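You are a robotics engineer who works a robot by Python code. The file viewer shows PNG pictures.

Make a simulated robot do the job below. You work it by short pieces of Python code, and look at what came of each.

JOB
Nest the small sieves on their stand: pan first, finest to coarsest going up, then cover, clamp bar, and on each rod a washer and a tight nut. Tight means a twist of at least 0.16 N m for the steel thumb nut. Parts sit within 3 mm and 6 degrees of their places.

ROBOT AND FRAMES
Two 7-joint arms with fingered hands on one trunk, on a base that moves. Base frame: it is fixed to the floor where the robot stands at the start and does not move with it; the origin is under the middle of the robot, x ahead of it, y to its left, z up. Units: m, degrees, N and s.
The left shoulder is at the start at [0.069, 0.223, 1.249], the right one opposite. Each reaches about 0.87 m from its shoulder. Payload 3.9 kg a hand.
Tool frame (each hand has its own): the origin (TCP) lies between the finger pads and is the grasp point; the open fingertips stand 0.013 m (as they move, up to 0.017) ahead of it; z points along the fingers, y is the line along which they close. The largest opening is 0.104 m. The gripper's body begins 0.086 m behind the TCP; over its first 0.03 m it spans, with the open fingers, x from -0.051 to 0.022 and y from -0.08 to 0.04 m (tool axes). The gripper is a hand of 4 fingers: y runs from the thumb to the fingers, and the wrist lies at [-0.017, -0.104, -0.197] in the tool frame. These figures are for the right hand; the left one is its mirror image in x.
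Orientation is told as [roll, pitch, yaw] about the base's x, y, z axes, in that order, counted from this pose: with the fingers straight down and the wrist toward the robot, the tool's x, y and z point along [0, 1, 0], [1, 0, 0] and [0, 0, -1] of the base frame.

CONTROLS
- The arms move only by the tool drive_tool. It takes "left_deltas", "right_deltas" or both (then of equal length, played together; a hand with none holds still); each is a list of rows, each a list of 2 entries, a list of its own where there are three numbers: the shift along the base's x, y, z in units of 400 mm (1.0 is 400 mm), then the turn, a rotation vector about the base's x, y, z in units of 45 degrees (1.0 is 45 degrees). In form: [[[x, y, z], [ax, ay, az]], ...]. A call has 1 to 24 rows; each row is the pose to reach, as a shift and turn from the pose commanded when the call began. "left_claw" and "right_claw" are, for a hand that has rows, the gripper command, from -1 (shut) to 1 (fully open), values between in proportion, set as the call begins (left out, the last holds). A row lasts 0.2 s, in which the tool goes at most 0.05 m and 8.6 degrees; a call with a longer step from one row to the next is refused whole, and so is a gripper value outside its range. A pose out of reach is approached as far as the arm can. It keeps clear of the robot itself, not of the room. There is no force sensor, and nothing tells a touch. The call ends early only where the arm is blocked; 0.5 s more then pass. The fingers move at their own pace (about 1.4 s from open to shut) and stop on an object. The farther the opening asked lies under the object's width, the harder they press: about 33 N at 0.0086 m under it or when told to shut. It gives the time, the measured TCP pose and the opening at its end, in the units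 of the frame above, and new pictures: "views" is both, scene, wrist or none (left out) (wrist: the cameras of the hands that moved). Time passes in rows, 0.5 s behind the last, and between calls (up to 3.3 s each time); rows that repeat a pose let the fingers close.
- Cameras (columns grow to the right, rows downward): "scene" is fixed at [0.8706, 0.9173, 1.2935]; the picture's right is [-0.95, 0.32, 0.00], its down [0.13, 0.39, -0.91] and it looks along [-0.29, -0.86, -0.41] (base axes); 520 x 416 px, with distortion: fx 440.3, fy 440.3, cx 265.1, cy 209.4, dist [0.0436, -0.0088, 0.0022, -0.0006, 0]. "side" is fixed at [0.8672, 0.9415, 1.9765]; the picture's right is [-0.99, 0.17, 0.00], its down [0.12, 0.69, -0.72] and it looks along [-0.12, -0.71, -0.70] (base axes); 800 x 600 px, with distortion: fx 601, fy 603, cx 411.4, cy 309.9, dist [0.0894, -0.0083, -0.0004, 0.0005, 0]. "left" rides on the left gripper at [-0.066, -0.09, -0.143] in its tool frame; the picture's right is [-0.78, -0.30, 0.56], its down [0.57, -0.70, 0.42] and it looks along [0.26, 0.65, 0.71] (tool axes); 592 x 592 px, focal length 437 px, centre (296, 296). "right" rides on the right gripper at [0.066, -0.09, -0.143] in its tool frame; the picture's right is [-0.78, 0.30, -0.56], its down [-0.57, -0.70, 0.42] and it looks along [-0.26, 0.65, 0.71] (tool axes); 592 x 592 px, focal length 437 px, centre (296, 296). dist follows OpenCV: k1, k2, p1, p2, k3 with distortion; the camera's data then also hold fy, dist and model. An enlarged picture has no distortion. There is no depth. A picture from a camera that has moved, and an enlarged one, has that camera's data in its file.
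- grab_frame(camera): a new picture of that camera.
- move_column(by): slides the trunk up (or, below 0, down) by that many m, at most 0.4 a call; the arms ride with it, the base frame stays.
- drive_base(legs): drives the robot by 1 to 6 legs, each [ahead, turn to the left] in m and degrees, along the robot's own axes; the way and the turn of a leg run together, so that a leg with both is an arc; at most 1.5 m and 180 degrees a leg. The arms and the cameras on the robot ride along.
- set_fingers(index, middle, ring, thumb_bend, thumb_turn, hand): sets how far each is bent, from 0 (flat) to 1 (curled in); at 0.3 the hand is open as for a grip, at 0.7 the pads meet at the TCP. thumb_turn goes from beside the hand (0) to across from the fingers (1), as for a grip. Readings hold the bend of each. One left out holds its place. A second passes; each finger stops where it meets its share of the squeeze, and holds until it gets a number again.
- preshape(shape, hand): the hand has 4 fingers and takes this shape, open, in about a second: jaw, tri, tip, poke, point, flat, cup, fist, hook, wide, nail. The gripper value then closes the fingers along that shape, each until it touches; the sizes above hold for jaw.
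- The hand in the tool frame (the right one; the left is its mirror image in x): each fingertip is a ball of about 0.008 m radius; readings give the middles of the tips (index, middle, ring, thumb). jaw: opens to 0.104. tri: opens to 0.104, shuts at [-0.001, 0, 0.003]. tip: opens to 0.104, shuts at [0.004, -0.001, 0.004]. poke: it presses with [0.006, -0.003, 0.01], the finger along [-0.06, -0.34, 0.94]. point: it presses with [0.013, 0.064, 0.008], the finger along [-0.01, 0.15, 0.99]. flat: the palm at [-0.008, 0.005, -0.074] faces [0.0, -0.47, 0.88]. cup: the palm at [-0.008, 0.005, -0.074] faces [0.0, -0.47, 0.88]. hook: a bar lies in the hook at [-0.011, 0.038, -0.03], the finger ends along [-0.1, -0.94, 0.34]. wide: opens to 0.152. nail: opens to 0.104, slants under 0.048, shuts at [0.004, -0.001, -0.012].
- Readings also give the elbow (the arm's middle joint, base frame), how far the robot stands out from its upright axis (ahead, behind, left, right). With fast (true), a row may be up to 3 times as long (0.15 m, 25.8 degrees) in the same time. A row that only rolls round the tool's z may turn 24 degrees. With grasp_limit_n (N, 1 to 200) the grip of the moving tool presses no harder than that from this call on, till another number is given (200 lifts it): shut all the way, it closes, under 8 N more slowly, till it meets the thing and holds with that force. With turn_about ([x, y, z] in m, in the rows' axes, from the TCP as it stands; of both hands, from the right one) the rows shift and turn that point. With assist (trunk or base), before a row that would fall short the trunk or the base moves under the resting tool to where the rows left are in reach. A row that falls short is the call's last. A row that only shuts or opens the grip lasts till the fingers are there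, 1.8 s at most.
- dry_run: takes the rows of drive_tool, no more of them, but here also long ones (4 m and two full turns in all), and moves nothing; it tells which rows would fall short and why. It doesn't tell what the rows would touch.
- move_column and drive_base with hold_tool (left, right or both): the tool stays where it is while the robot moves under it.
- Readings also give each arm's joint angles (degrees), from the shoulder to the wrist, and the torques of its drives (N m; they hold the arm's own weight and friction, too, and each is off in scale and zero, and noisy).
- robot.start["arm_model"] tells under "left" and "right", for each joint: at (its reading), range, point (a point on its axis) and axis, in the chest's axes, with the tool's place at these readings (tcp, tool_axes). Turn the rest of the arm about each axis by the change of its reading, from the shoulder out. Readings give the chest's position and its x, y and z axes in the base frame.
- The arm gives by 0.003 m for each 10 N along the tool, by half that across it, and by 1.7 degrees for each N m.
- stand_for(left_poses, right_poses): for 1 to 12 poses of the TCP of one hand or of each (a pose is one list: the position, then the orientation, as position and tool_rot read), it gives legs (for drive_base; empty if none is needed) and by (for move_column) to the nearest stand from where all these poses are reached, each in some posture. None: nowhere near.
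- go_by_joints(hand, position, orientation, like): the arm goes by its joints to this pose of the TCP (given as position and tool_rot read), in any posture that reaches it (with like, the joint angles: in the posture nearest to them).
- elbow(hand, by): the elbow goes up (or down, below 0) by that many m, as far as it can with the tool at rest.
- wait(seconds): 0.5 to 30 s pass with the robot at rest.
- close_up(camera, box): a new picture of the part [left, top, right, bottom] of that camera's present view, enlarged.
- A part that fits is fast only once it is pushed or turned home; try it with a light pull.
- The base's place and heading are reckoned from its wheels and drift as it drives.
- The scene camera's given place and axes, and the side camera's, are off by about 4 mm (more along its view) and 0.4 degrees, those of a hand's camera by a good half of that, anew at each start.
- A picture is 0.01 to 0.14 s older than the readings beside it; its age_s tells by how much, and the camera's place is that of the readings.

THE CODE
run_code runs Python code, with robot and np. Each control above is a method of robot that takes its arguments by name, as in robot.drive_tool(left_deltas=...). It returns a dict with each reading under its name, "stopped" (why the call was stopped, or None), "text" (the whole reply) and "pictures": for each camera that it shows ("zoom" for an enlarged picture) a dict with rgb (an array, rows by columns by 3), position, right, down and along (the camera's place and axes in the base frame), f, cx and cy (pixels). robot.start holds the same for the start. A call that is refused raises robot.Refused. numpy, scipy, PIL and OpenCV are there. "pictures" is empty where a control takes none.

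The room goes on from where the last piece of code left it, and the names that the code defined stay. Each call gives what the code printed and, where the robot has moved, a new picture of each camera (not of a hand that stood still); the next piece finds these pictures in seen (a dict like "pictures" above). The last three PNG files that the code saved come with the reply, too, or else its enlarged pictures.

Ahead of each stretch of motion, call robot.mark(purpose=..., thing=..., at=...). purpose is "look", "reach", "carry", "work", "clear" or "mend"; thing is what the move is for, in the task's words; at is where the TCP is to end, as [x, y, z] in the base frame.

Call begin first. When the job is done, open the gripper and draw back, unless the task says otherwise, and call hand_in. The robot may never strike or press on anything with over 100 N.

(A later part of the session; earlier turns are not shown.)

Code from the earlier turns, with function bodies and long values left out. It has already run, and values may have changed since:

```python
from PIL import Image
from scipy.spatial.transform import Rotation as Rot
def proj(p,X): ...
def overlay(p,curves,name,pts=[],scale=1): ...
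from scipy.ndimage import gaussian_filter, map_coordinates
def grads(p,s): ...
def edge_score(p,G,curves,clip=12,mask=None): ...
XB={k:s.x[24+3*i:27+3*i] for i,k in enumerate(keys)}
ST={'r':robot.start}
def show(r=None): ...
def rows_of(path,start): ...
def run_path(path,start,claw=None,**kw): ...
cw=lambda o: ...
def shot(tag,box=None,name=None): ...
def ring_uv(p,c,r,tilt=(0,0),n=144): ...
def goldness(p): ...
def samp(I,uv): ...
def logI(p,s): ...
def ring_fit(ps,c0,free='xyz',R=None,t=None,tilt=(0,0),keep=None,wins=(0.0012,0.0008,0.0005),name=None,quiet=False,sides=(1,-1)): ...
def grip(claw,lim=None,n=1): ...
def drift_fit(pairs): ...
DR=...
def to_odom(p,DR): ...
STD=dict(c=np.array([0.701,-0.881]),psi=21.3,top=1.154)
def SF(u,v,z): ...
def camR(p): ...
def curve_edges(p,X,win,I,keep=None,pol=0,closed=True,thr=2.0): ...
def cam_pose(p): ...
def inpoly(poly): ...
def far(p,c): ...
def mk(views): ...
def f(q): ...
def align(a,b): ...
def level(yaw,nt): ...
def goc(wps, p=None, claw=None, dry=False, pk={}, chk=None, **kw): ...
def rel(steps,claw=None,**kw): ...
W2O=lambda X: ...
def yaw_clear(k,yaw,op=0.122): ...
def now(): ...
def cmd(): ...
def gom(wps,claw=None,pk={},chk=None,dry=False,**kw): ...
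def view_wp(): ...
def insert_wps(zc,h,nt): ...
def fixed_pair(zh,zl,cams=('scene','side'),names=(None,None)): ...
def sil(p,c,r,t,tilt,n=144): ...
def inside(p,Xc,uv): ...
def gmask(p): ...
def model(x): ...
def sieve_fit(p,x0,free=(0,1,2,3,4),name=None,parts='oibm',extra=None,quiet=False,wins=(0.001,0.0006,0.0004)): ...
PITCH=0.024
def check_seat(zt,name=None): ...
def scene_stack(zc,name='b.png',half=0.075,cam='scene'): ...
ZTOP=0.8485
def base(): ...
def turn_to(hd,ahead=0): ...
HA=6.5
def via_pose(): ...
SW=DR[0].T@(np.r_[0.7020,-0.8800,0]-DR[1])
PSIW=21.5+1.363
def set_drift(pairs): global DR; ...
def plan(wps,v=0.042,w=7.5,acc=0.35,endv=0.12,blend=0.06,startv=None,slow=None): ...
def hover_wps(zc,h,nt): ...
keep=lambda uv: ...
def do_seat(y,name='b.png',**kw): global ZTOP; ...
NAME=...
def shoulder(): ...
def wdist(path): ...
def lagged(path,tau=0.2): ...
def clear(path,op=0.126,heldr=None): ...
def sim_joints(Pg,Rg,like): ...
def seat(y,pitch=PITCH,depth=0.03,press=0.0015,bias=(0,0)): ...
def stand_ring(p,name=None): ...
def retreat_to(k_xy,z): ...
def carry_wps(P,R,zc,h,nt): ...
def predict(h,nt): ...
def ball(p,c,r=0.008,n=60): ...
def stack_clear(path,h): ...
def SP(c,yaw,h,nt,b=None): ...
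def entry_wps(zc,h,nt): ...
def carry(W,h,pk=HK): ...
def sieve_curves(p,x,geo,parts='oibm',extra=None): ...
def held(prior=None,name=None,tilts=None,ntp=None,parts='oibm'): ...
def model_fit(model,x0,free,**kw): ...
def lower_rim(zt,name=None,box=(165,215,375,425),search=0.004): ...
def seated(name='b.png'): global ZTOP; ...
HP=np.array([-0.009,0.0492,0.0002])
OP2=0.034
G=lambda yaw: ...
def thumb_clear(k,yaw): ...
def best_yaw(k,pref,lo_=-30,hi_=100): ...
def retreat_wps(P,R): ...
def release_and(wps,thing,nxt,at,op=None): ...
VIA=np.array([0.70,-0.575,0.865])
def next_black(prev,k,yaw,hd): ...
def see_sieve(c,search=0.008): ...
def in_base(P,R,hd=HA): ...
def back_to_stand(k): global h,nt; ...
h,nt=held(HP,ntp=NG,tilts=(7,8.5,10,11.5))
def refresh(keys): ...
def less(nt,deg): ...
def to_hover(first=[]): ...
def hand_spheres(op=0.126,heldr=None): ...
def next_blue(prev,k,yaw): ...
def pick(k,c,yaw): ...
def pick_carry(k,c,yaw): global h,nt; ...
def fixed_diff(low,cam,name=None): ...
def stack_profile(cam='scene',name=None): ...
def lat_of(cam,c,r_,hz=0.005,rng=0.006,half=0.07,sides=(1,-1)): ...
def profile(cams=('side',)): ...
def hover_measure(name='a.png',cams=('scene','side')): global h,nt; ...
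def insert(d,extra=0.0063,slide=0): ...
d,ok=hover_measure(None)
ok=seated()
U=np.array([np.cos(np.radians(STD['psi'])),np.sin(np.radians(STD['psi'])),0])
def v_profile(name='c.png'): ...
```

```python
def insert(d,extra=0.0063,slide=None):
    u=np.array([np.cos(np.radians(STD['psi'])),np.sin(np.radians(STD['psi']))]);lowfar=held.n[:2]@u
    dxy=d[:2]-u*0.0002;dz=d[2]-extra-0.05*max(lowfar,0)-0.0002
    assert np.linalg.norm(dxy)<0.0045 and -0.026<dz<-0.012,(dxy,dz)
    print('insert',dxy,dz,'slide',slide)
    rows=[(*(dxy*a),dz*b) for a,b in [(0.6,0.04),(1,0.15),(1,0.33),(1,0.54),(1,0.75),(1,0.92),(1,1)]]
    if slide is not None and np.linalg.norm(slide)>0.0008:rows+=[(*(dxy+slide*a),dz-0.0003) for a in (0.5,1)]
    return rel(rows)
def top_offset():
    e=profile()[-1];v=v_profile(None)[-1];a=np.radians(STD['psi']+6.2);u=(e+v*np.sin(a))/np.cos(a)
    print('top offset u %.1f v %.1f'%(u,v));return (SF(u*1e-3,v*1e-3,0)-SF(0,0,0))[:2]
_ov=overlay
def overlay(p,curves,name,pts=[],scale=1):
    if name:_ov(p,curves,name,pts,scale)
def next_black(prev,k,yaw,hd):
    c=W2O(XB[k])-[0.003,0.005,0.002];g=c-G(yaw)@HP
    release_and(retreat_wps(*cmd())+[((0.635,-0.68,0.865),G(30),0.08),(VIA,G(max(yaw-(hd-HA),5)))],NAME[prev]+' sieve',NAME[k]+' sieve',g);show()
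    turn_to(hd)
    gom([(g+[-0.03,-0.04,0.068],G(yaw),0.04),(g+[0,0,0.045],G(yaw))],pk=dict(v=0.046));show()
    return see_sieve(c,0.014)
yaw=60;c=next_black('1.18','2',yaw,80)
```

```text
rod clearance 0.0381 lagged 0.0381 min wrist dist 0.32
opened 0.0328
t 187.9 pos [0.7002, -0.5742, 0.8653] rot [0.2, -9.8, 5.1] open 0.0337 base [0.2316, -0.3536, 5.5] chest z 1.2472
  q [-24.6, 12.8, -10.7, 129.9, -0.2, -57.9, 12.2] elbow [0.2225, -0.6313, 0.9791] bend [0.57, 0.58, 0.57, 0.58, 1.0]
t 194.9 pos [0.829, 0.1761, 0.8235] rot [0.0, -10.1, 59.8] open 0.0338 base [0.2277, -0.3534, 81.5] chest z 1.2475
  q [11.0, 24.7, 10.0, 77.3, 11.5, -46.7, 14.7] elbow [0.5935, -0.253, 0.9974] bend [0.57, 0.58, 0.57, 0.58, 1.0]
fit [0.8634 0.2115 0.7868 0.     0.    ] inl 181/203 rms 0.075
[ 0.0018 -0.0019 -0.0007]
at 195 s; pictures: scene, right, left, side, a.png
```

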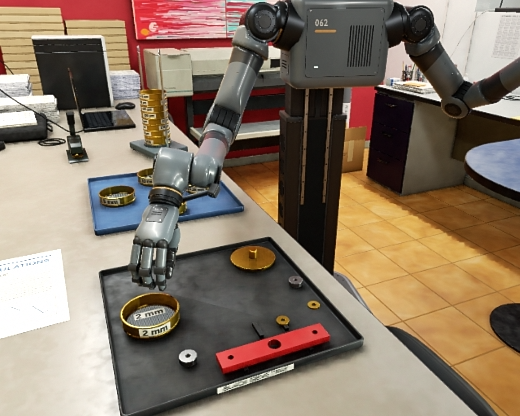

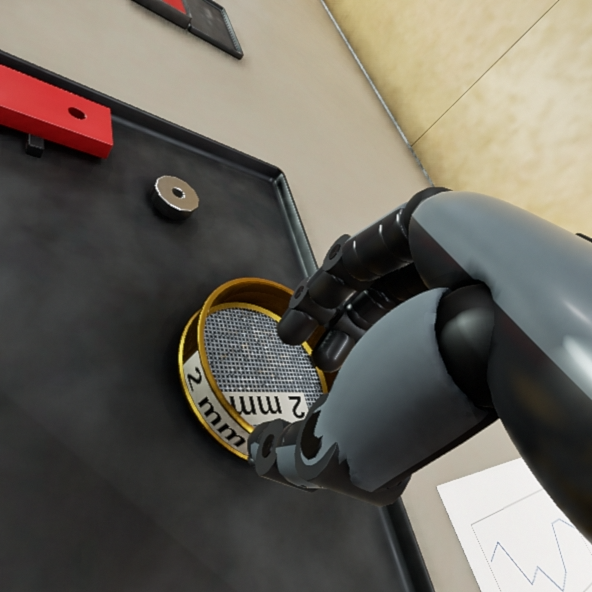

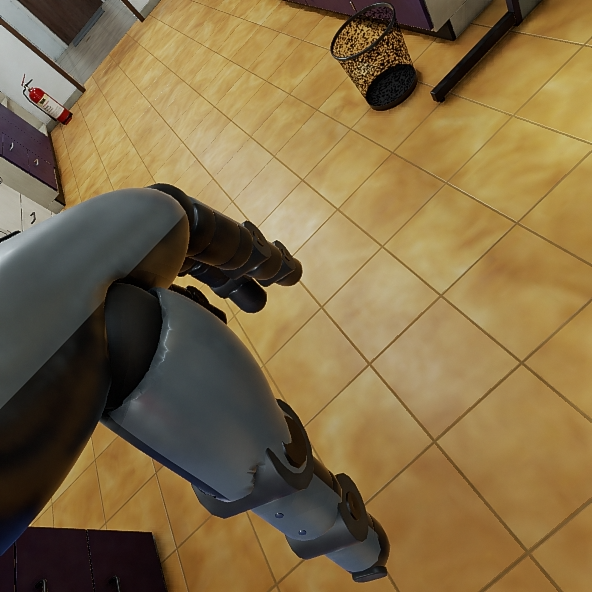

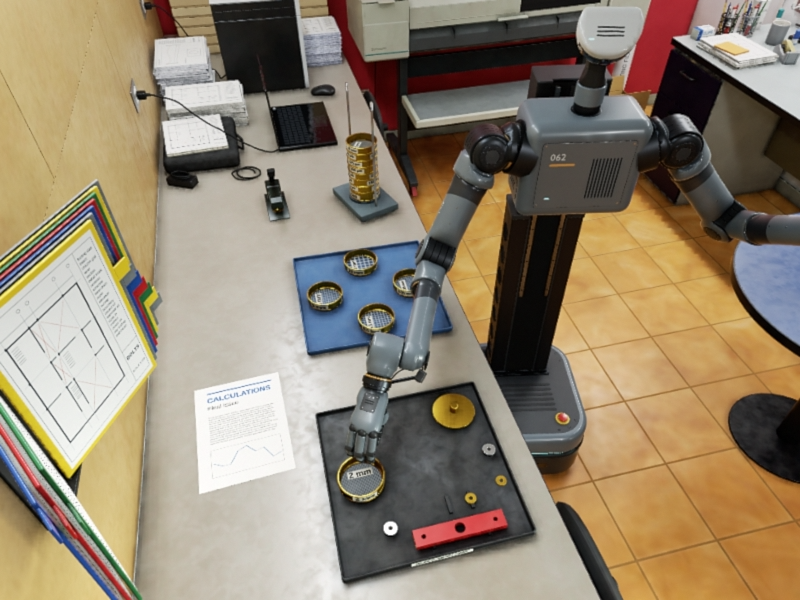

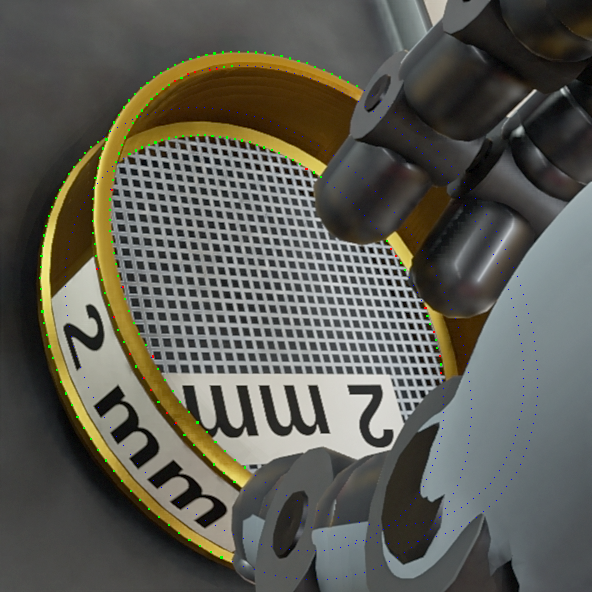

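```python
NUT1=shot('nut1',[135,160,215,240])
def refresh_drift(keys):
    global DR
    pairs,off=refresh(keys);B=np.r_[base()[:2],0];m=np.mean([W2O(a) for a,b in pairs],0)-B;m[2]=0;L=np.linalg.norm(m);t=np.array([-m[1],m[0]])/L
    Rz=Rot.from_euler('z',0.7*(off@t)/L).as_matrix();tr=np.r_[off-0.7*(off@t)*t,0]
    DR=(Rz@DR[0],Rz@(DR[1]-B)+B+tr);STD['c']=W2O(SW)[:2]+[0.0012,0.0];STD['psi']=PSIW+np.degrees(np.arctan2(DR[0][1,0],DR[0][0,0]));print('stand',STD)
h,nt=pick('2',c,yaw);back_to_stand('2')
refresh_drift(('10','5'))
d,ok=to_hover([SP((0.665,-0.65,0.885),28,h,nt,0.08)]);print(ok);off=top_offset()
```

```text
grip 0.0028 [0.7, 0.71, 0.69, 0.67, 1.0] [[0.0067, 0.0075, 0.0044], [-0.0107, 0.0052, 0.0025], [-0.0302, 0.0096, -0.0006], [0.0006, -0.0084, 0.0017]]
fit [ 0.8636  0.2084  0.7889 -0.0181  0.0122] inl 148/164 rms 0.070
held: in tool [-0.0102  0.0478 -0.0039] axis in tool [-0.0021  0.1947 -0.9809] tilt [-1.04  0.7 ] [136, 138, 141]
fit [ 0.5781  0.0903  0.8769 -0.0812  0.0105] inl 130/144 rms 0.069
held: in tool [-0.0114  0.0479 -0.0009] axis in tool [-0.0012  0.2536 -0.9673] tilt [-4.65  0.6 ] [124, 124, 121]
t 205.3 pos [0.6887, -0.591, 0.867] rot [0.2, -10.0, 7.2] open 0.0017 base [0.2267, -0.3535, 4.3] chest z 1.2475
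  q [-25.6, 15.1, -8.9, 131.2, 5.7, -57.0, 8.2] elbow [0.215, -0.6458, 0.9826] bend [0.7, 0.71, 0.69, 0.67, 1.0]
fit [ 0.7406 -0.597   0.8748 -0.0014  0.0693] inl 142/161 rms 0.067
held: in tool [-0.0122  0.0503  0.0022] axis in tool [-0.0052  0.2408 -0.9706] tilt [-0.08  3.97] [134, 103, 132]
offset [0.0005 0.0017] 2
stand {'c': array([ 0.7027, -0.8769]), 'psi': np.float64(21.47241945890631), 'top': 1.154}
stack clearance 0.0061
rod clearance 0.021 lagged 0.021 min wrist dist 0.31
t 209.3 pos [0.6527, -0.8804, 1.0232] rot [-0.5, -12.9, 18.5] open 0.0022 base [0.2267, -0.3535, 4.4] chest z 1.2459
  q [-36.1, 51.1, 47.8, 116.6, 89.6, -63.9, -29.1] elbow [0.2036, -0.809, 1.1153] bend [0.7, 0.72, 0.7, 0.67, 1.0]
fit [ 0.7021 -0.8787  1.0345 -0.0215  0.0094] inl 162/181 rms 0.079
held: in tool [-0.0124  0.0487  0.0002] axis in tool [ 0.0089  0.2405 -0.9706] tilt [-1.23  0.54] [152, 152, 102]
ring [ 0.7043 -0.8799  0.9915] R 0.05040 t 0.00143 tilt [0. 0.] inl 68/73 rms 0.100
scene common [-0.0066  0.0035] extra lower-held: lateral 0.0005 vertical -0.0006 inl 291
side common [-0.0064  0.003 ] extra lower-held: lateral 0.0004 vertical -0.0007 inl 250
hand cam [ 0.0017 -0.0006 -0.0121] with fixed [ 0.0021 -0.0007 -0.0123] tilt [-1.23  0.54]
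True
side near rod [ 0.6  0.  -0.1] far [0.4 0.3] ring 0.9 levels [-0.5  0.1  0.3  1.3  1.2  0.7  0.2  0.2]
rod [-2.4619  0.4981] levels v (mm, + toward the near rod) [ 0.1 -0.2 -0.5 -0.8 -1.1 -1.1 -1.2 -1.2]
top offset u -0.4 v -1.2
at 209 s; pictures: scene, right, left, side, a.png, b.png
```

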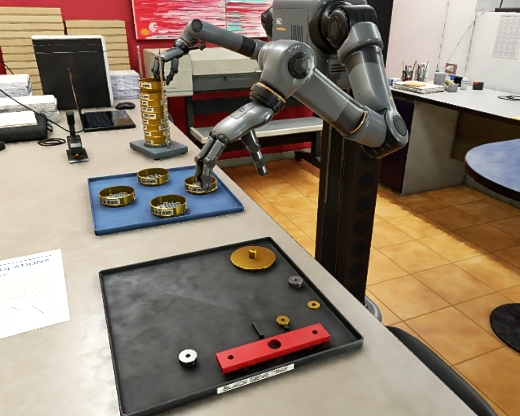

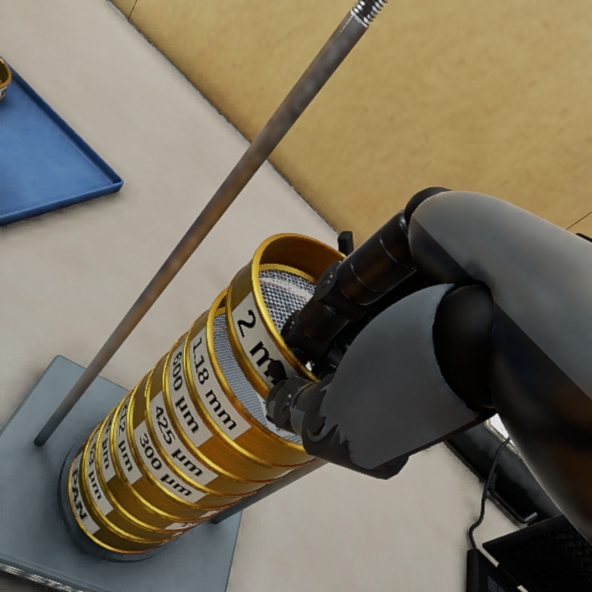

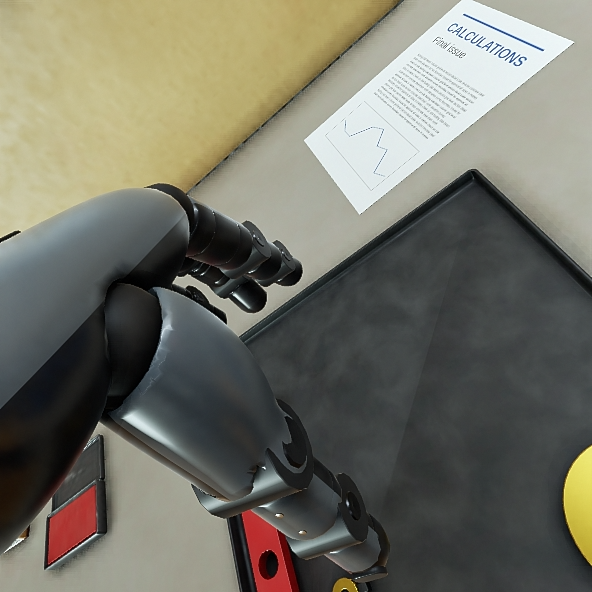

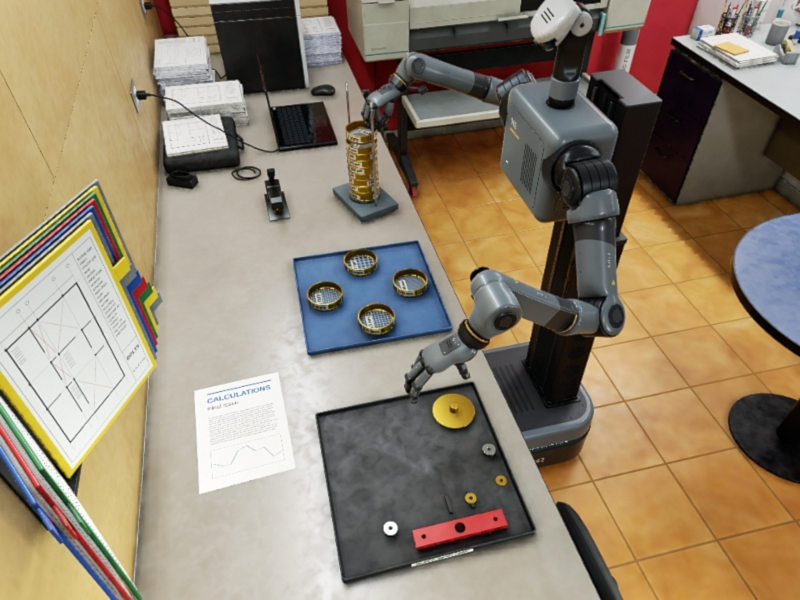

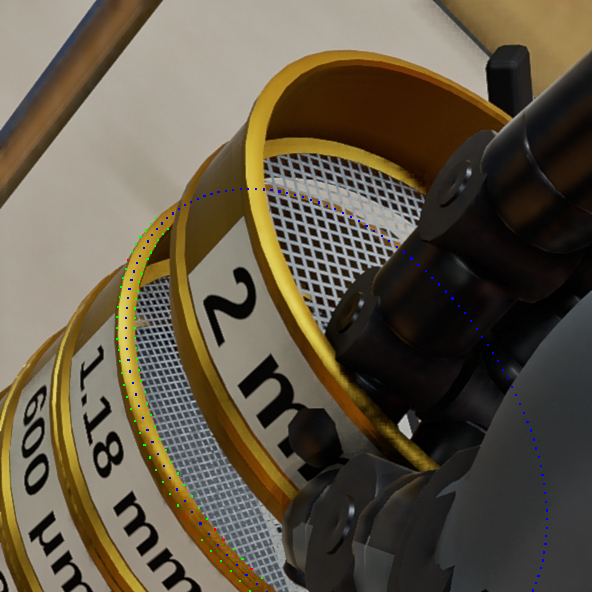

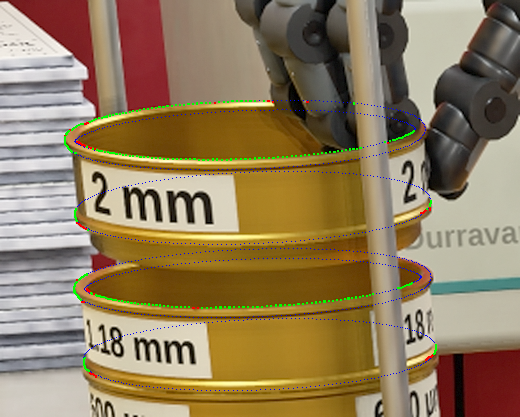

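```python
def retreat_wps(P,R):
    z=P[2];ps=STD['psi']
    return [(P+[0,0,0.034],R,0.014),(SF(-0.125,0.0,z+0.037),G(ps),0.045),(SF(-0.13,0.13,max(0.4*z+0.515,0.865)),G(38),0.07)]
insert(d+[0,0.0003,0]);ok=seated();print(ok)
if ok:
    STD['c']=np.array([0.7035,-0.8792])
    yaw=best_yaw('3.35',45);c=next_blue('2','3.35',yaw)
```

```text
insert [ 0.0019 -0.0005] -0.019644608179681517 slide None
fit [ 0.7039 -0.8784  1.0161 -0.0041  0.0072] inl 142/159 rms 0.075
held: in tool [-0.0126  0.0485 -0.0001] axis in tool [-0.0081  0.2332 -0.9724] tilt [-0.23  0.41] [135, 130, 94]
slip [-0.0001 -0.0002 -0.0003] rim [ 0.7039 -0.8784  1.0161] expected z 1.0165 tilt 0.47 tq [1.63, 12.1, 8.76, 3.69, -0.22, 0.62, -0.09]
True
3.35 yaw 51.0 thumb clear 0.0116
rod clearance 0.0366 lagged 0.0366 min wrist dist 0.32
opened 0.0346
t 217.2 pos [0.5962, -0.4298, 0.8227] rot [0.5, -9.9, 51.0] open 0.0349 base [0.2267, -0.3535, 4.4] chest z 1.2463
  q [-28.7, 23.0, -26.2, 133.7, 26.1, -54.2, -24.5] elbow [0.1987, -0.6714, 0.9998] bend [0.57, 0.57, 0.57, 0.57, 1.0]
fit [ 0.6311 -0.4047  0.7868  0.      0.    ] inl 180/194 rms 0.074
[ 0.0003 -0.005  -0.0007]
at 217 s; pictures: scene, right, side, b.png, a.png
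```

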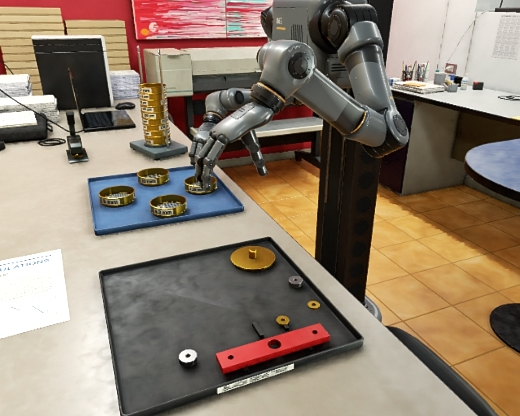

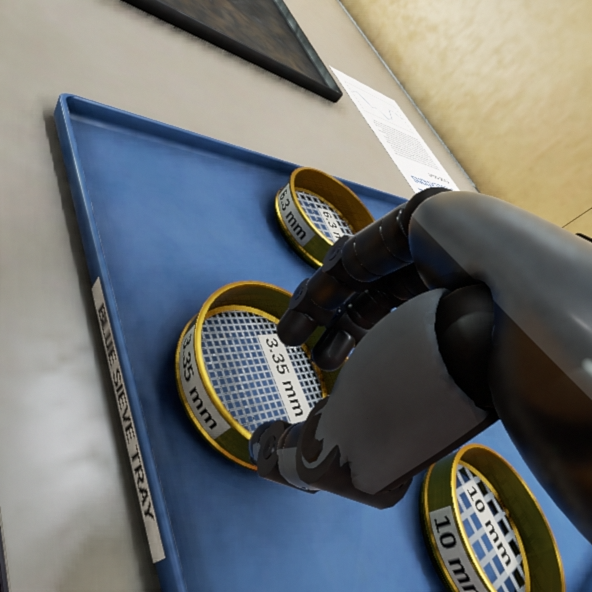

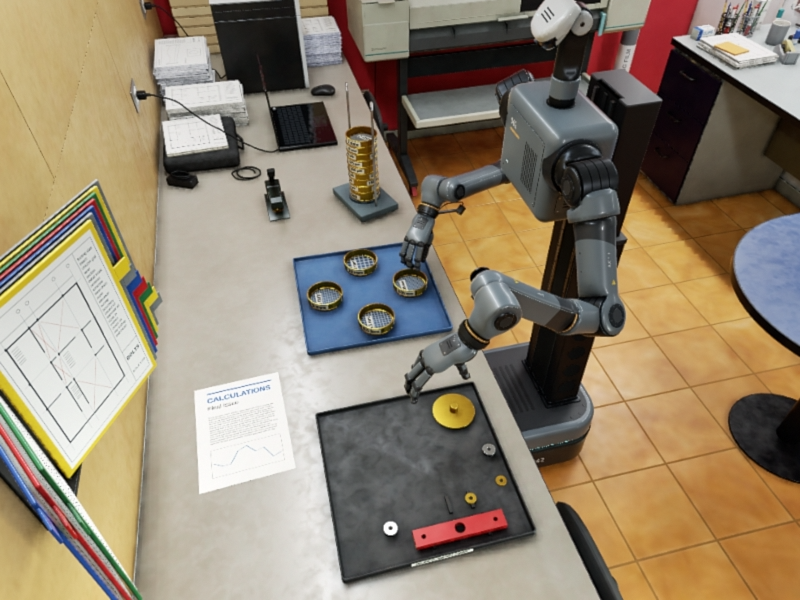

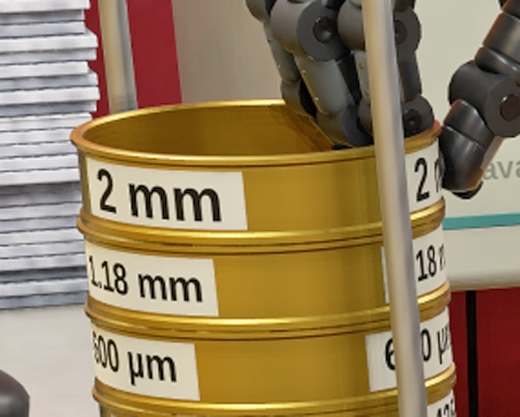

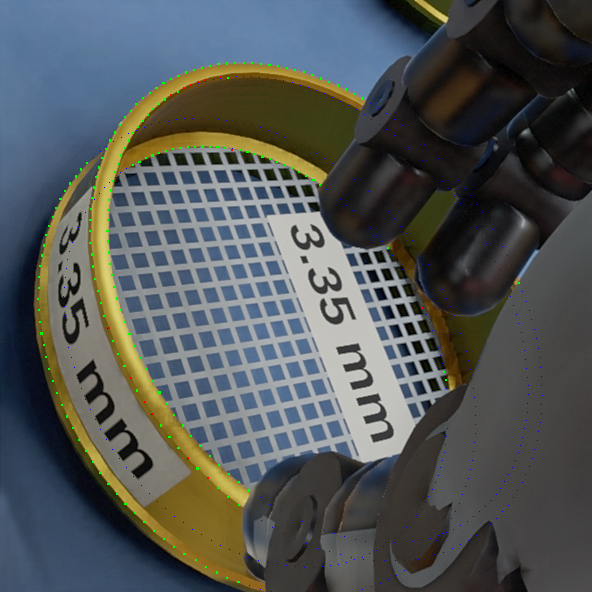

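```python
def entry_wps(zc,h,nt):
    ps=STD['psi']
    return [SP(SF(-0.118,0.125,max(0.7*zc+0.258,0.87)),36,h,nt,0.06),SP(SF(-0.14,-0.003,zc+0.017),ps-1,h,nt,0.052),SP(SF(0,0,zc+0.008),ps-3,h,nt,0.009),SP(SF(0,0,zc),ps-3,h,nt)]
d,ok=pick_carry('3.35',c,yaw);print(ok);off=top_offset()
```

```text
grip 0.0 [0.7, 0.71, 0.67, 0.68, 1.0] [[0.0077, 0.0062, 0.0044], [-0.0113, 0.0055, 0.0029], [-0.0298, 0.0124, 0.0005], [0.0003, -0.0096, 0.0022]]
fit [ 0.631  -0.4064  0.7867 -0.0076  0.0073] inl 150/170 rms 0.069
held: in tool [-0.0097  0.0491 -0.0023] axis in tool [-0.003   0.1836 -0.983 ] tilt [-0.43  0.42] [149, 117, 136]
stack clearance 0.009
rod clearance 0.021 lagged 0.021 min wrist dist 0.31
t 226.4 pos [0.652, -0.8832, 1.0455] rot [-0.2, -11.8, 18.7] open 0.0 base [0.2267, -0.3535, 4.4] chest z 1.2446
  q [-37.5, 54.8, 50.3, 116.2, 92.3, -65.2, -27.1] elbow [0.2061, -0.8162, 1.1338] bend [0.7, 0.71, 0.68, 0.68, 1.0]
fit [ 0.7026 -0.8784  1.0561 -0.0238  0.0115] inl 164/180 rms 0.081
held: in tool [-0.0104  0.0488 -0.0005] axis in tool [ 0.015   0.222  -0.9749] tilt [-1.37  0.66] [154, 152, 145]
ring [ 0.7052 -0.8787  1.0151] R 0.05040 t 0.00143 tilt [0. 0.] inl 66/72 rms 0.101
scene common [-0.008   0.0033] extra lower-held: lateral 0.0007 vertical -0.0003 inl 268
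side common [-0.0072  0.0025] extra lower-held: lateral 0.0001 vertical -0.0001 inl 243
hand cam [ 0.002   0.0003 -0.0098] with fixed [ 0.0024  0.0003 -0.01  ] tilt [-1.37  0.66]
True
side near rod [ 0.6  0.  -0.1] far [0.4 0.3] ring 0.8 levels [-0.4  0.1  0.3  1.3  1.2  0.7  0.2  0.1 -0.9]
rod [-0.4942  0.6489] levels v (mm, + toward the near rod) [ 0.2 -0.  -0.3 -0.7 -1.  -0.9 -0.9 -0.4  0.2]
top offset u -0.8 v 0.2
at 226 s; pictures: scene, right, side, a.png, b.png
```

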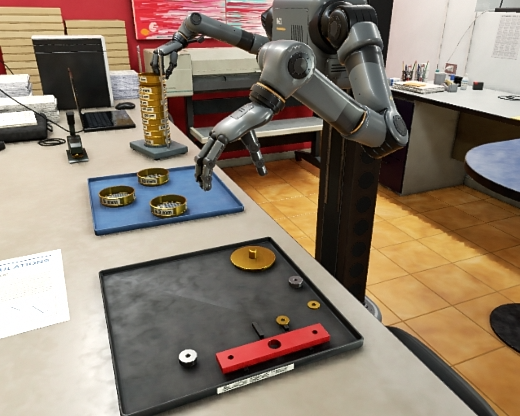

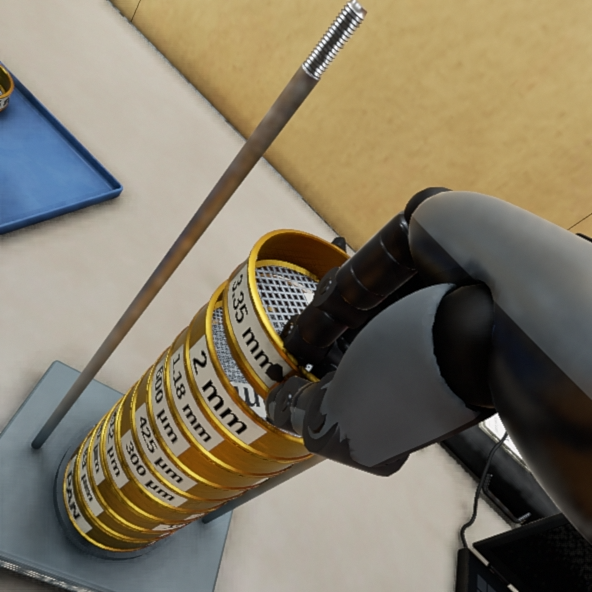

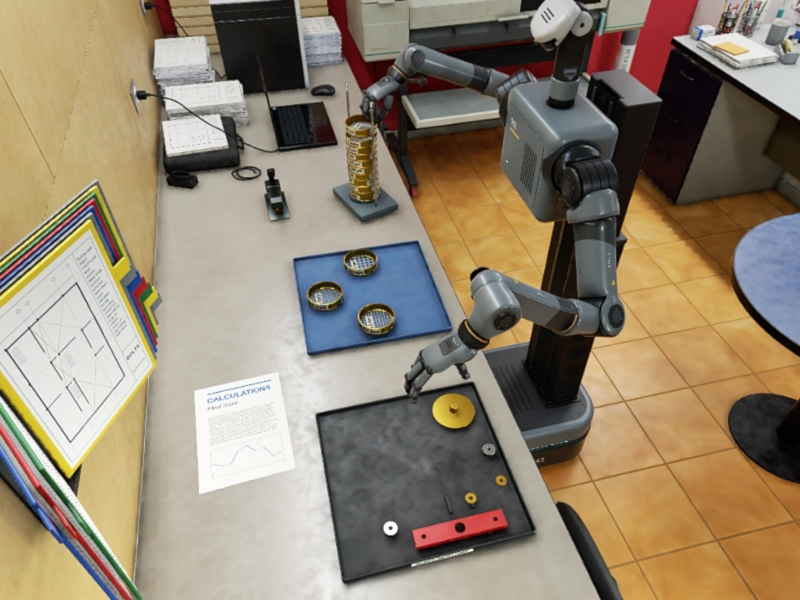

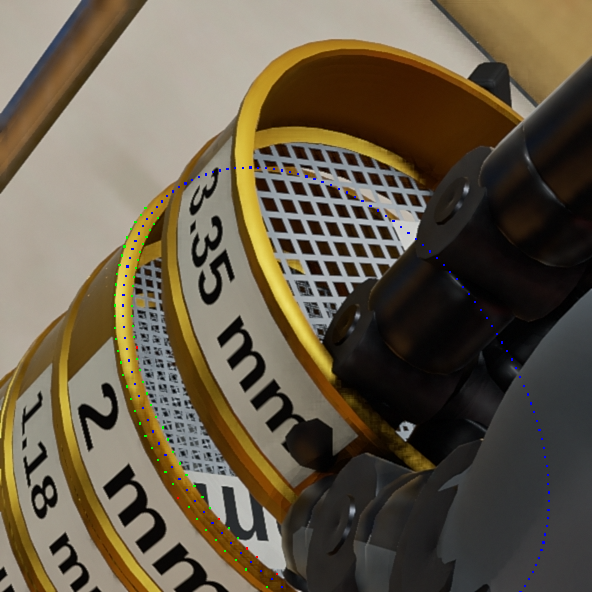

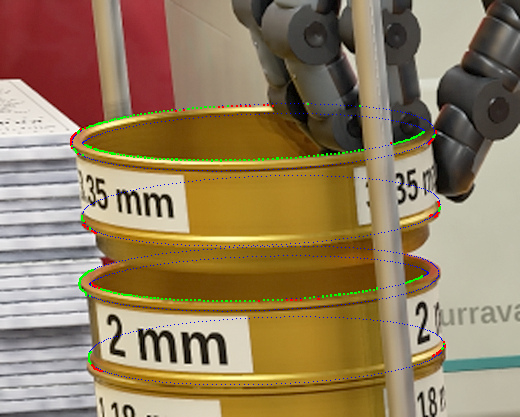

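```python
RT0=shot('rodtop',[285,0,385,100],'c.png')
insert(d+[0.0002,0,0]);ok=seated();print(ok)
if ok:
    STD['c']=np.array([0.7045,-0.8786])
    yaw=best_yaw('5',38);c=next_blue('3.35','5',yaw)
```

```text
insert [0.0024 0.0002] -0.017454863755678104 slide None
fit [ 0.7035 -0.879   1.0436  0.0133 -0.0741] inl 147/162 rms 0.082
held: in tool [-0.0101  0.0485 -0.0047] axis in tool [ 0.0087  0.1295 -0.9915] tilt [ 0.76 -4.24] [137, 136, 135]
slip [ 0.0003 -0.0003 -0.0041] rim [ 0.7035 -0.8789  1.0436] expected z 1.0405 tilt 4.31 tq [1.72, 11.2, 8.74, 3.52, -0.27, 0.68, -0.06]
False
at 228 s; pictures: scene, right, side, c.png, b.png
```

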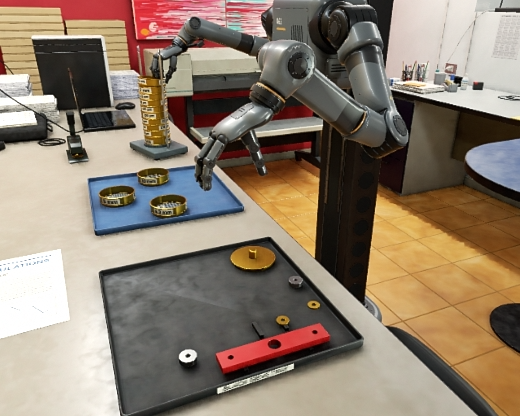

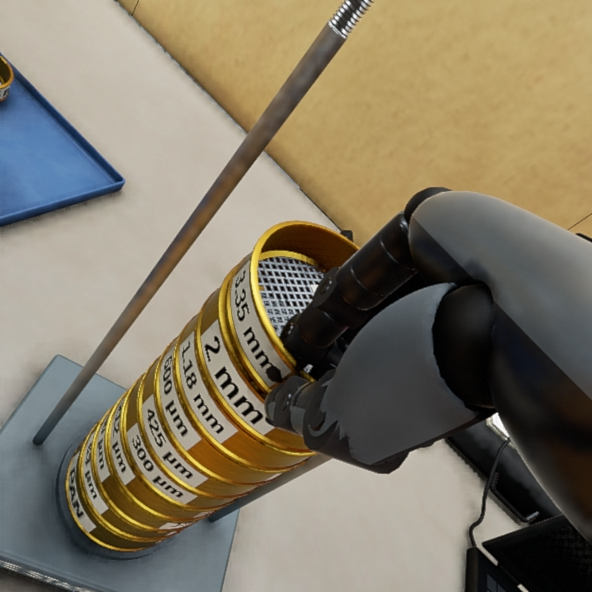

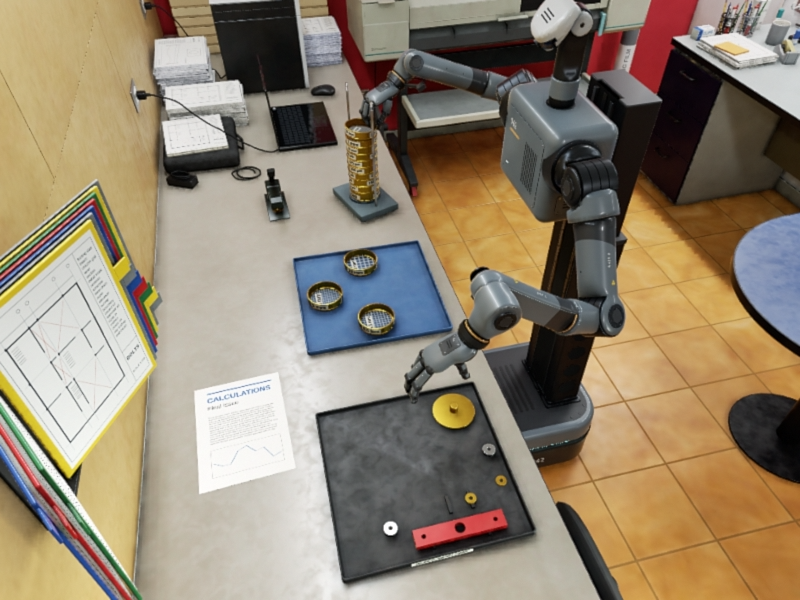

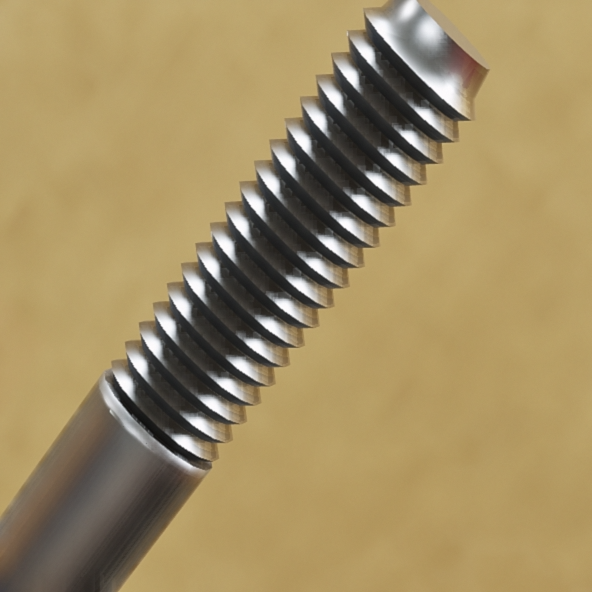

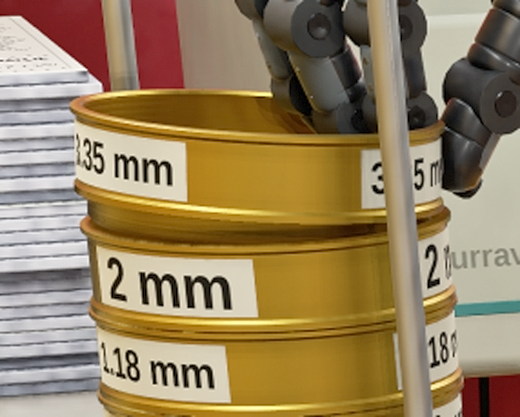

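```python
U=np.array([np.cos(np.radians(STD['psi'])),np.sin(np.radians(STD['psi'])),0])
robot.mark(purpose='mend',thing='3.35 mm sieve',at=list(map(float,cmd()[0]-U*0.002)))
r=rel([tuple(-U*0.001+[0,0,0.0004]),tuple(-U*0.002+[0,0,0.0004]),tuple(-U*0.002+[0,0,-0.0004])])
ok=seated();print(ok)
```

```text
fit [ 0.7021 -0.8801  1.0419  0.0002 -0.0516] inl 152/162 rms 0.084
held: in tool [-0.0101  0.0489 -0.003 ] axis in tool [ 0.0113  0.1527 -0.9882] tilt [ 0.01 -2.95] [141, 133, 140]
slip [ 0.0003  0.0002 -0.0025] rim [ 0.7021 -0.8802  1.0419] expected z 1.0405 tilt 2.95 tq [0.67, 11.05, 8.96, 3.35, -0.45, 0.66, -0.01]
False
at 229 s; pictures: scene, side, b.png
```

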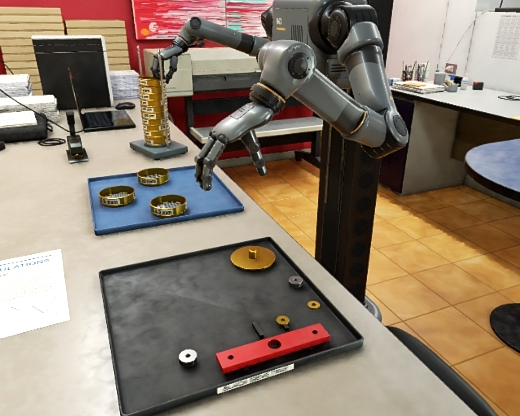

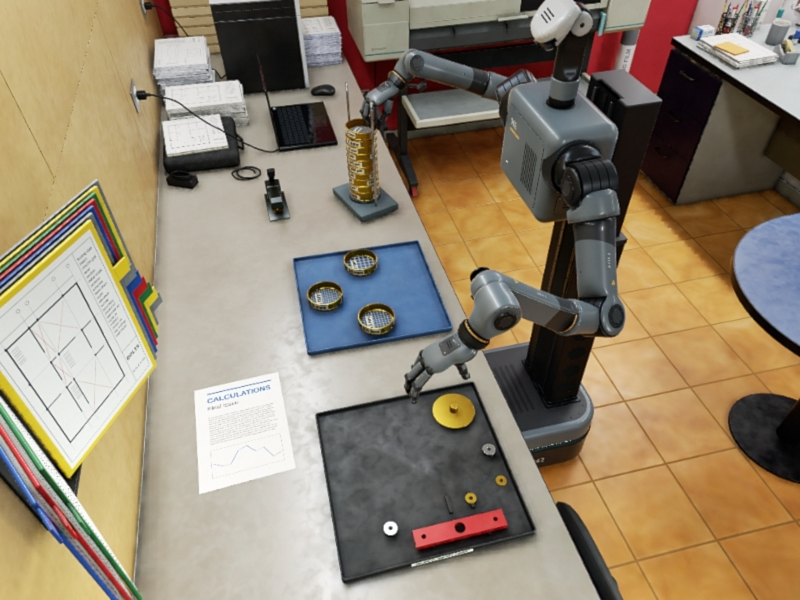

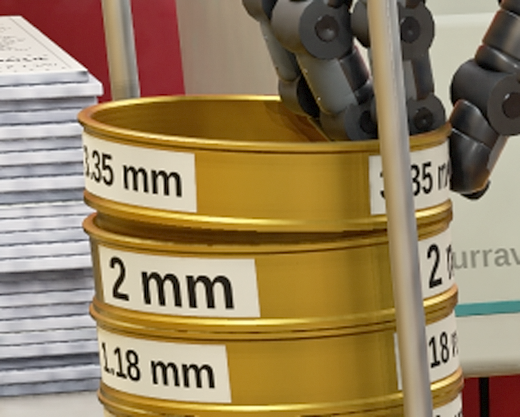

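```python
robot.mark(purpose='clear',thing='3.35 mm sieve',at=list(map(float,SF(-0.125,0,1.07))))
r=grip(cw(OP2));print(r['right_opening'])
ok=seated();print(ok);lv=profile()
```

```text
0.0349
fit [ 0.7023 -0.8791  1.0403 -0.0059  0.0124] inl 137/165 rms 0.072
held: in tool [-0.0111  0.0483 -0.0011] axis in tool [-0.0032  0.2169 -0.9762] tilt [-0.34  0.71] [130, 128, 105]
slip [-0.0007 -0.0004 -0.0005] rim [ 0.7023 -0.8791  1.0403] expected z 1.0405 tilt 0.79 tq [1.48, 11.65, 9.16, 3.16, -0.38, 0.73, -0.02]
True
side near rod [ 0.6  0.  -0.2] far [0.4 0.3] ring 0.7 levels [-0.4  0.   0.3  1.3  1.2  0.7  0.2  0.1 -1.1 -1.6]
at 231 s; pictures: scene, right, side, b.png
```

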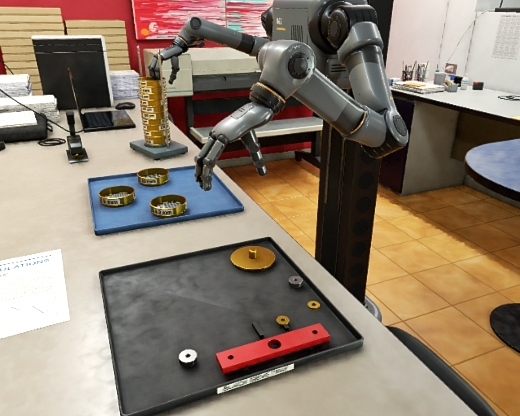

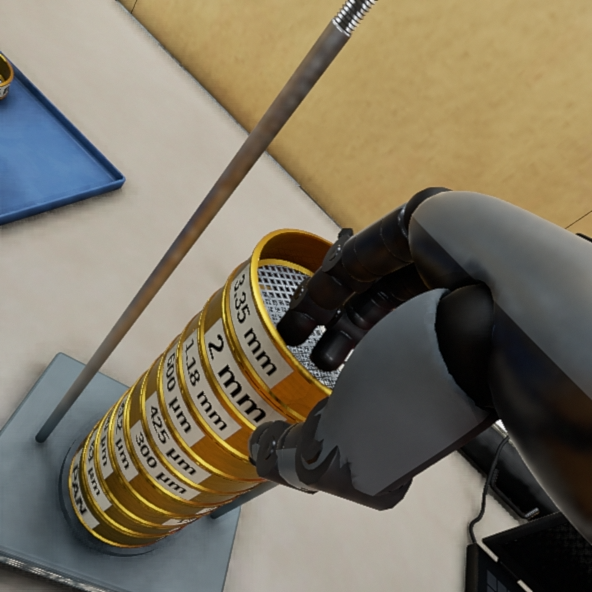

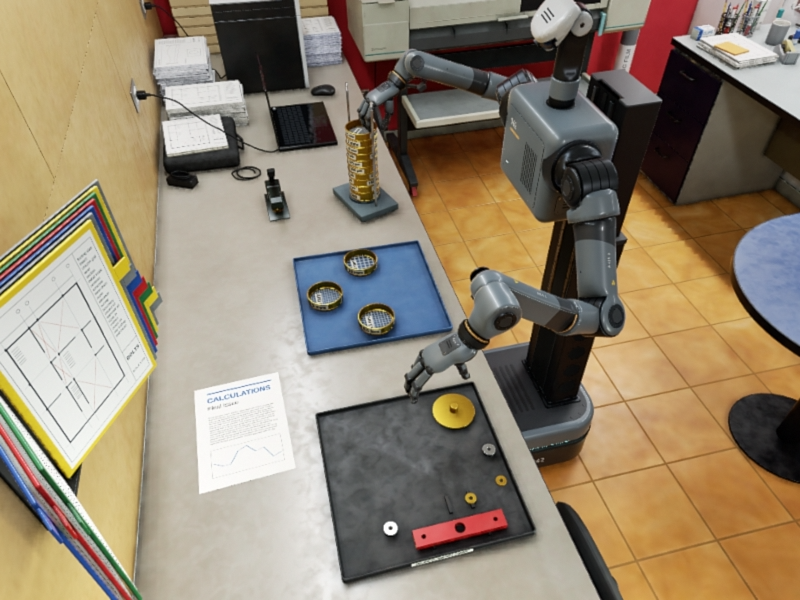

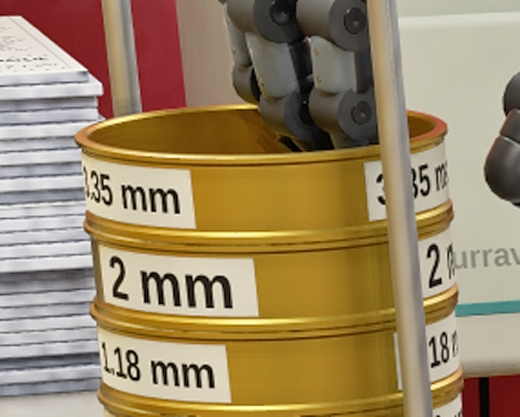

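```python
def release_and(wps,thing,nxt,at,op=None):
    op=op or OP2;st=cmd();path=plan([st]+wps,startv=0.25,v=0.046)
    if clear([st]+path,op,None)<0.012:raise Exception('rod')
    idx=np.unique(np.linspace(0,len(path)-1,min(24,len(path))).round().astype(int))
    t=robot.dry_run(right_deltas=rows_of([path[i] for i in idx],st))['text']
    if not t.startswith('every row is in reach'):raise Exception(t)
    if abs(ST['r']['right_opening']-op)>0.005:
        robot.mark(purpose='clear',thing=thing,at=list(map(float,wps[1][0])))
        r=grip(cw(op));print('opened',r['right_opening'])
    robot.mark(purpose='reach',thing=nxt,at=list(map(float,at)))
    return run_path(path,st)
STD['c']=np.array([0.7035,-0.8788])
yaw=best_yaw('5',38);c=next_blue('3.35','5',yaw)
Image.open('a.png').save('c.png')
assert model_fit.inl>150
d,ok=pick_carry('5',c,yaw);print(ok);off=top_offset()
```

```text
5 yaw 38.0 thumb clear 0.0399
rod clearance 0.0395 lagged 0.0395 min wrist dist 0.36
t 235.9 pos [0.8424, -0.4104, 0.8241] rot [-0.1, -10.1, 38.1] open 0.0349 base [0.2267, -0.3535, 4.4] chest z 1.2466
  q [12.9, 15.7, -22.6, 94.2, 25.9, -52.6, -8.4] elbow [0.4156, -0.6278, 0.9804] bend [0.57, 0.57, 0.57, 0.56, 1.0]
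fit [ 0.8875 -0.391   0.787   0.      0.    ] inl 193/204 rms 0.073
[ 0.0015 -0.0007 -0.0006]
grip 0.0 [0.7, 0.71, 0.69, 0.68, 1.0] [[0.0069, 0.0051, 0.0037], [-0.0116, 0.0023, 0.0032], [-0.0297, 0.0086, 0.0005], [-0.0003, -0.0089, 0.0023]]
fit [ 0.8863 -0.3952  0.786  -0.0003  0.0056] inl 155/171 rms 0.080
held: in tool [-0.0105  0.0481 -0.0013] axis in tool [-0.0027  0.1793 -0.9838] tilt [-0.02  0.32] [149, 146, 148]
stack clearance 0.009
rod clearance 0.021 lagged 0.021 min wrist dist 0.33
t 246.2 pos [0.6552, -0.8816, 1.0729] rot [-0.1, -11.1, 18.3] open 0.0 base [0.2267, -0.3535, 4.4] chest z 1.2469
  q [-37.0, 57.0, 53.1, 116.5, 92.9, -67.9, -23.8] elbow [0.2131, -0.8247, 1.1457] bend [0.7, 0.71, 0.7, 0.67, 1.0]
fit [ 0.7037 -0.8781  1.0817 -0.0054  0.0438] inl 154/168 rms 0.078
held: in tool [-0.0115  0.048   0.0008] axis in tool [-0.0097  0.2317 -0.9727] tilt [-0.31  2.51] [146, 148, 147]
ring [ 0.7027 -0.8788  1.0399] R 0.05040 t 0.00143 tilt [0. 0.] inl 64/71 rms 0.089
scene common [-0.0074  0.0035] extra lower-held: lateral 0.0015 vertical -0.0006 inl 284
side common [-0.0062  0.0027] extra lower-held: lateral 0.0004 vertical -0.0001 inl 244
hand cam [-0.0002 -0.0006 -0.0111] with fixed [ 0.0007 -0.0007 -0.0116] tilt [-0.31  2.51]
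False
side near rod [ 0.6  0.  -0.1] far [0.4 0.3] ring 0.8 levels [-0.4  0.1  0.3  1.3  1.2  0.8  0.2  0.1 -1.2 -1.6]
rod [0.0918 0.5582] levels v (mm, + toward the near rod) [-0.   0.  -0.5 -0.8 -1.2 -1.1 -1.1 -0.8 -0.5 -0.5]
top offset u -2.1 v -0.5
at 246 s; pictures: scene, right, side, c.png, a.png, b.png
```

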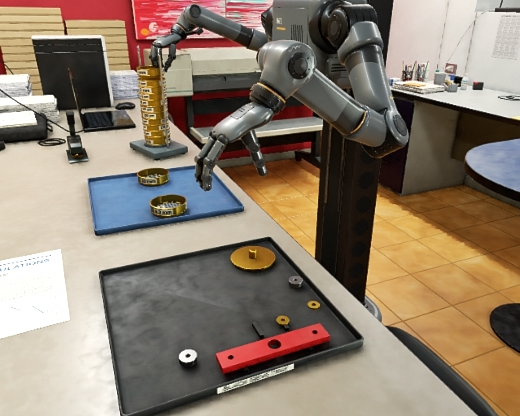

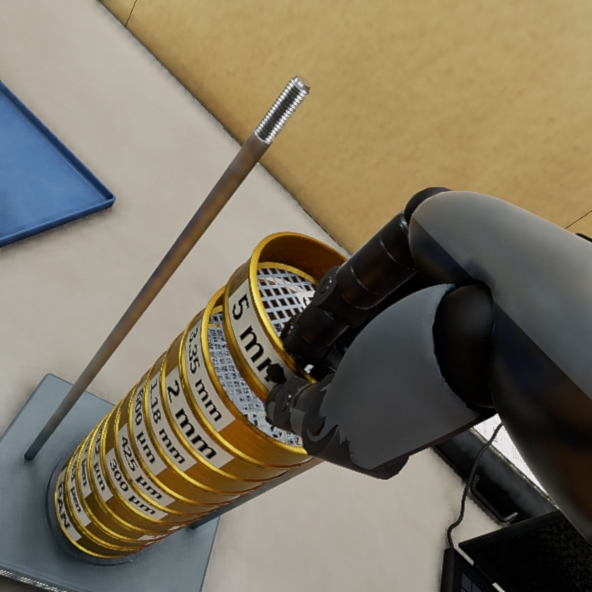

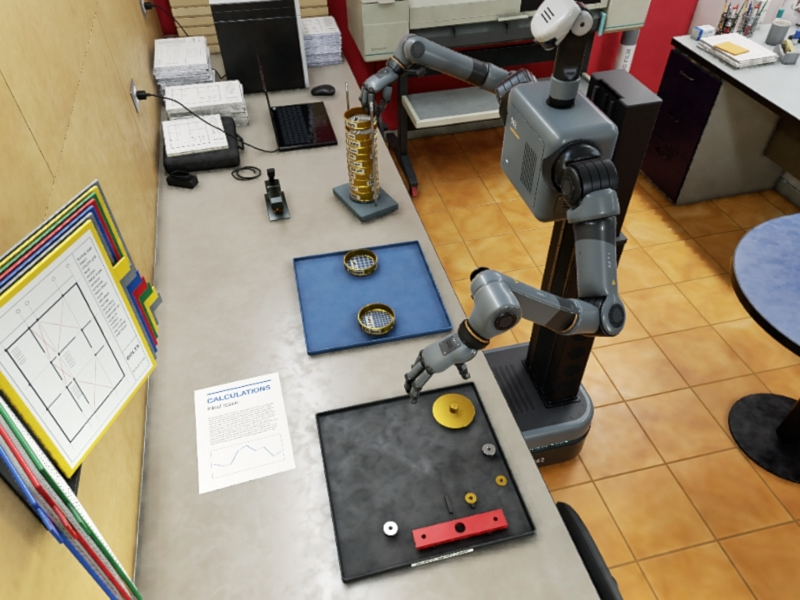

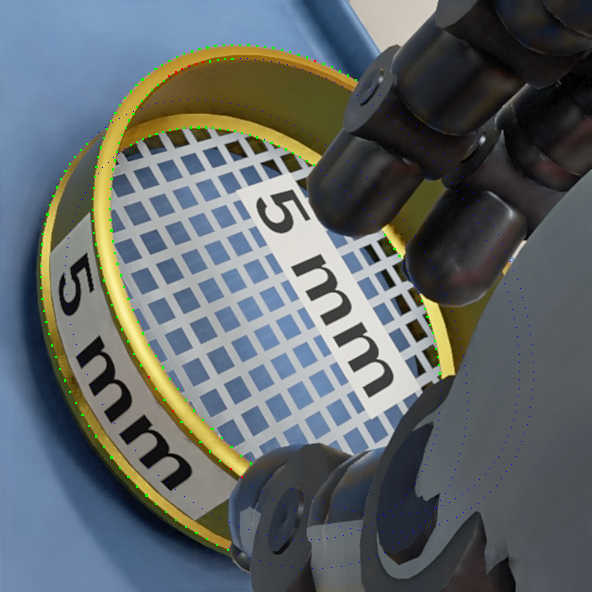

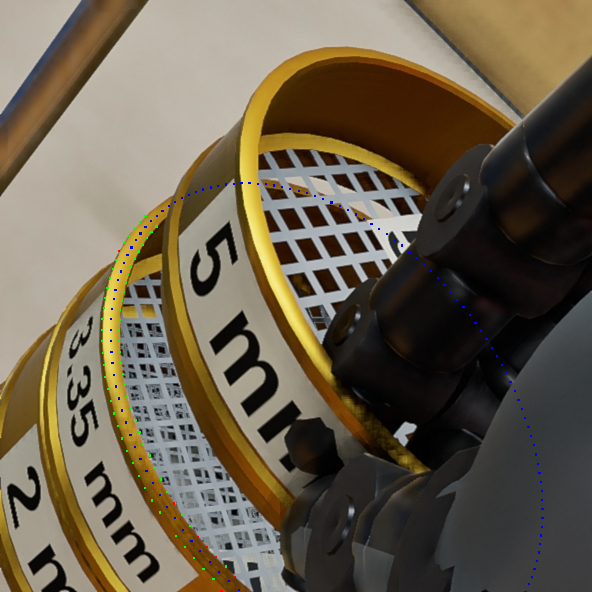

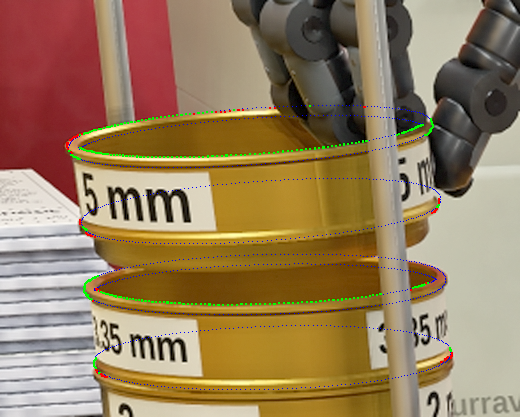

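```python
RT1=shot('rodtop',[235,60,335,160])
insert(d-U[:2]*0.0002,slide=-off*0.65);ok=seated();print(ok)
if ok:
    yaw=best_yaw('6.3',42);c=next_blue('5','6.3',yaw)
    Image.open('a.png').save('c.png');assert model_fit.inl>150
    d,ok=pick_carry('6.3',c,yaw);print(ok);off=top_offset()
```

```text
Traceback (most recent call last):
  File "code89", line 3, in <module>
    insert(d-U[:2]*0.0002,slide=-off*0.65);ok=seated();print(ok)
           ~^~~~~~~~~~~~~
ValueError: operands could not be broadcast together with shapes (3,) (2,)
at 246 s; pictures: 780_zoom.png
```

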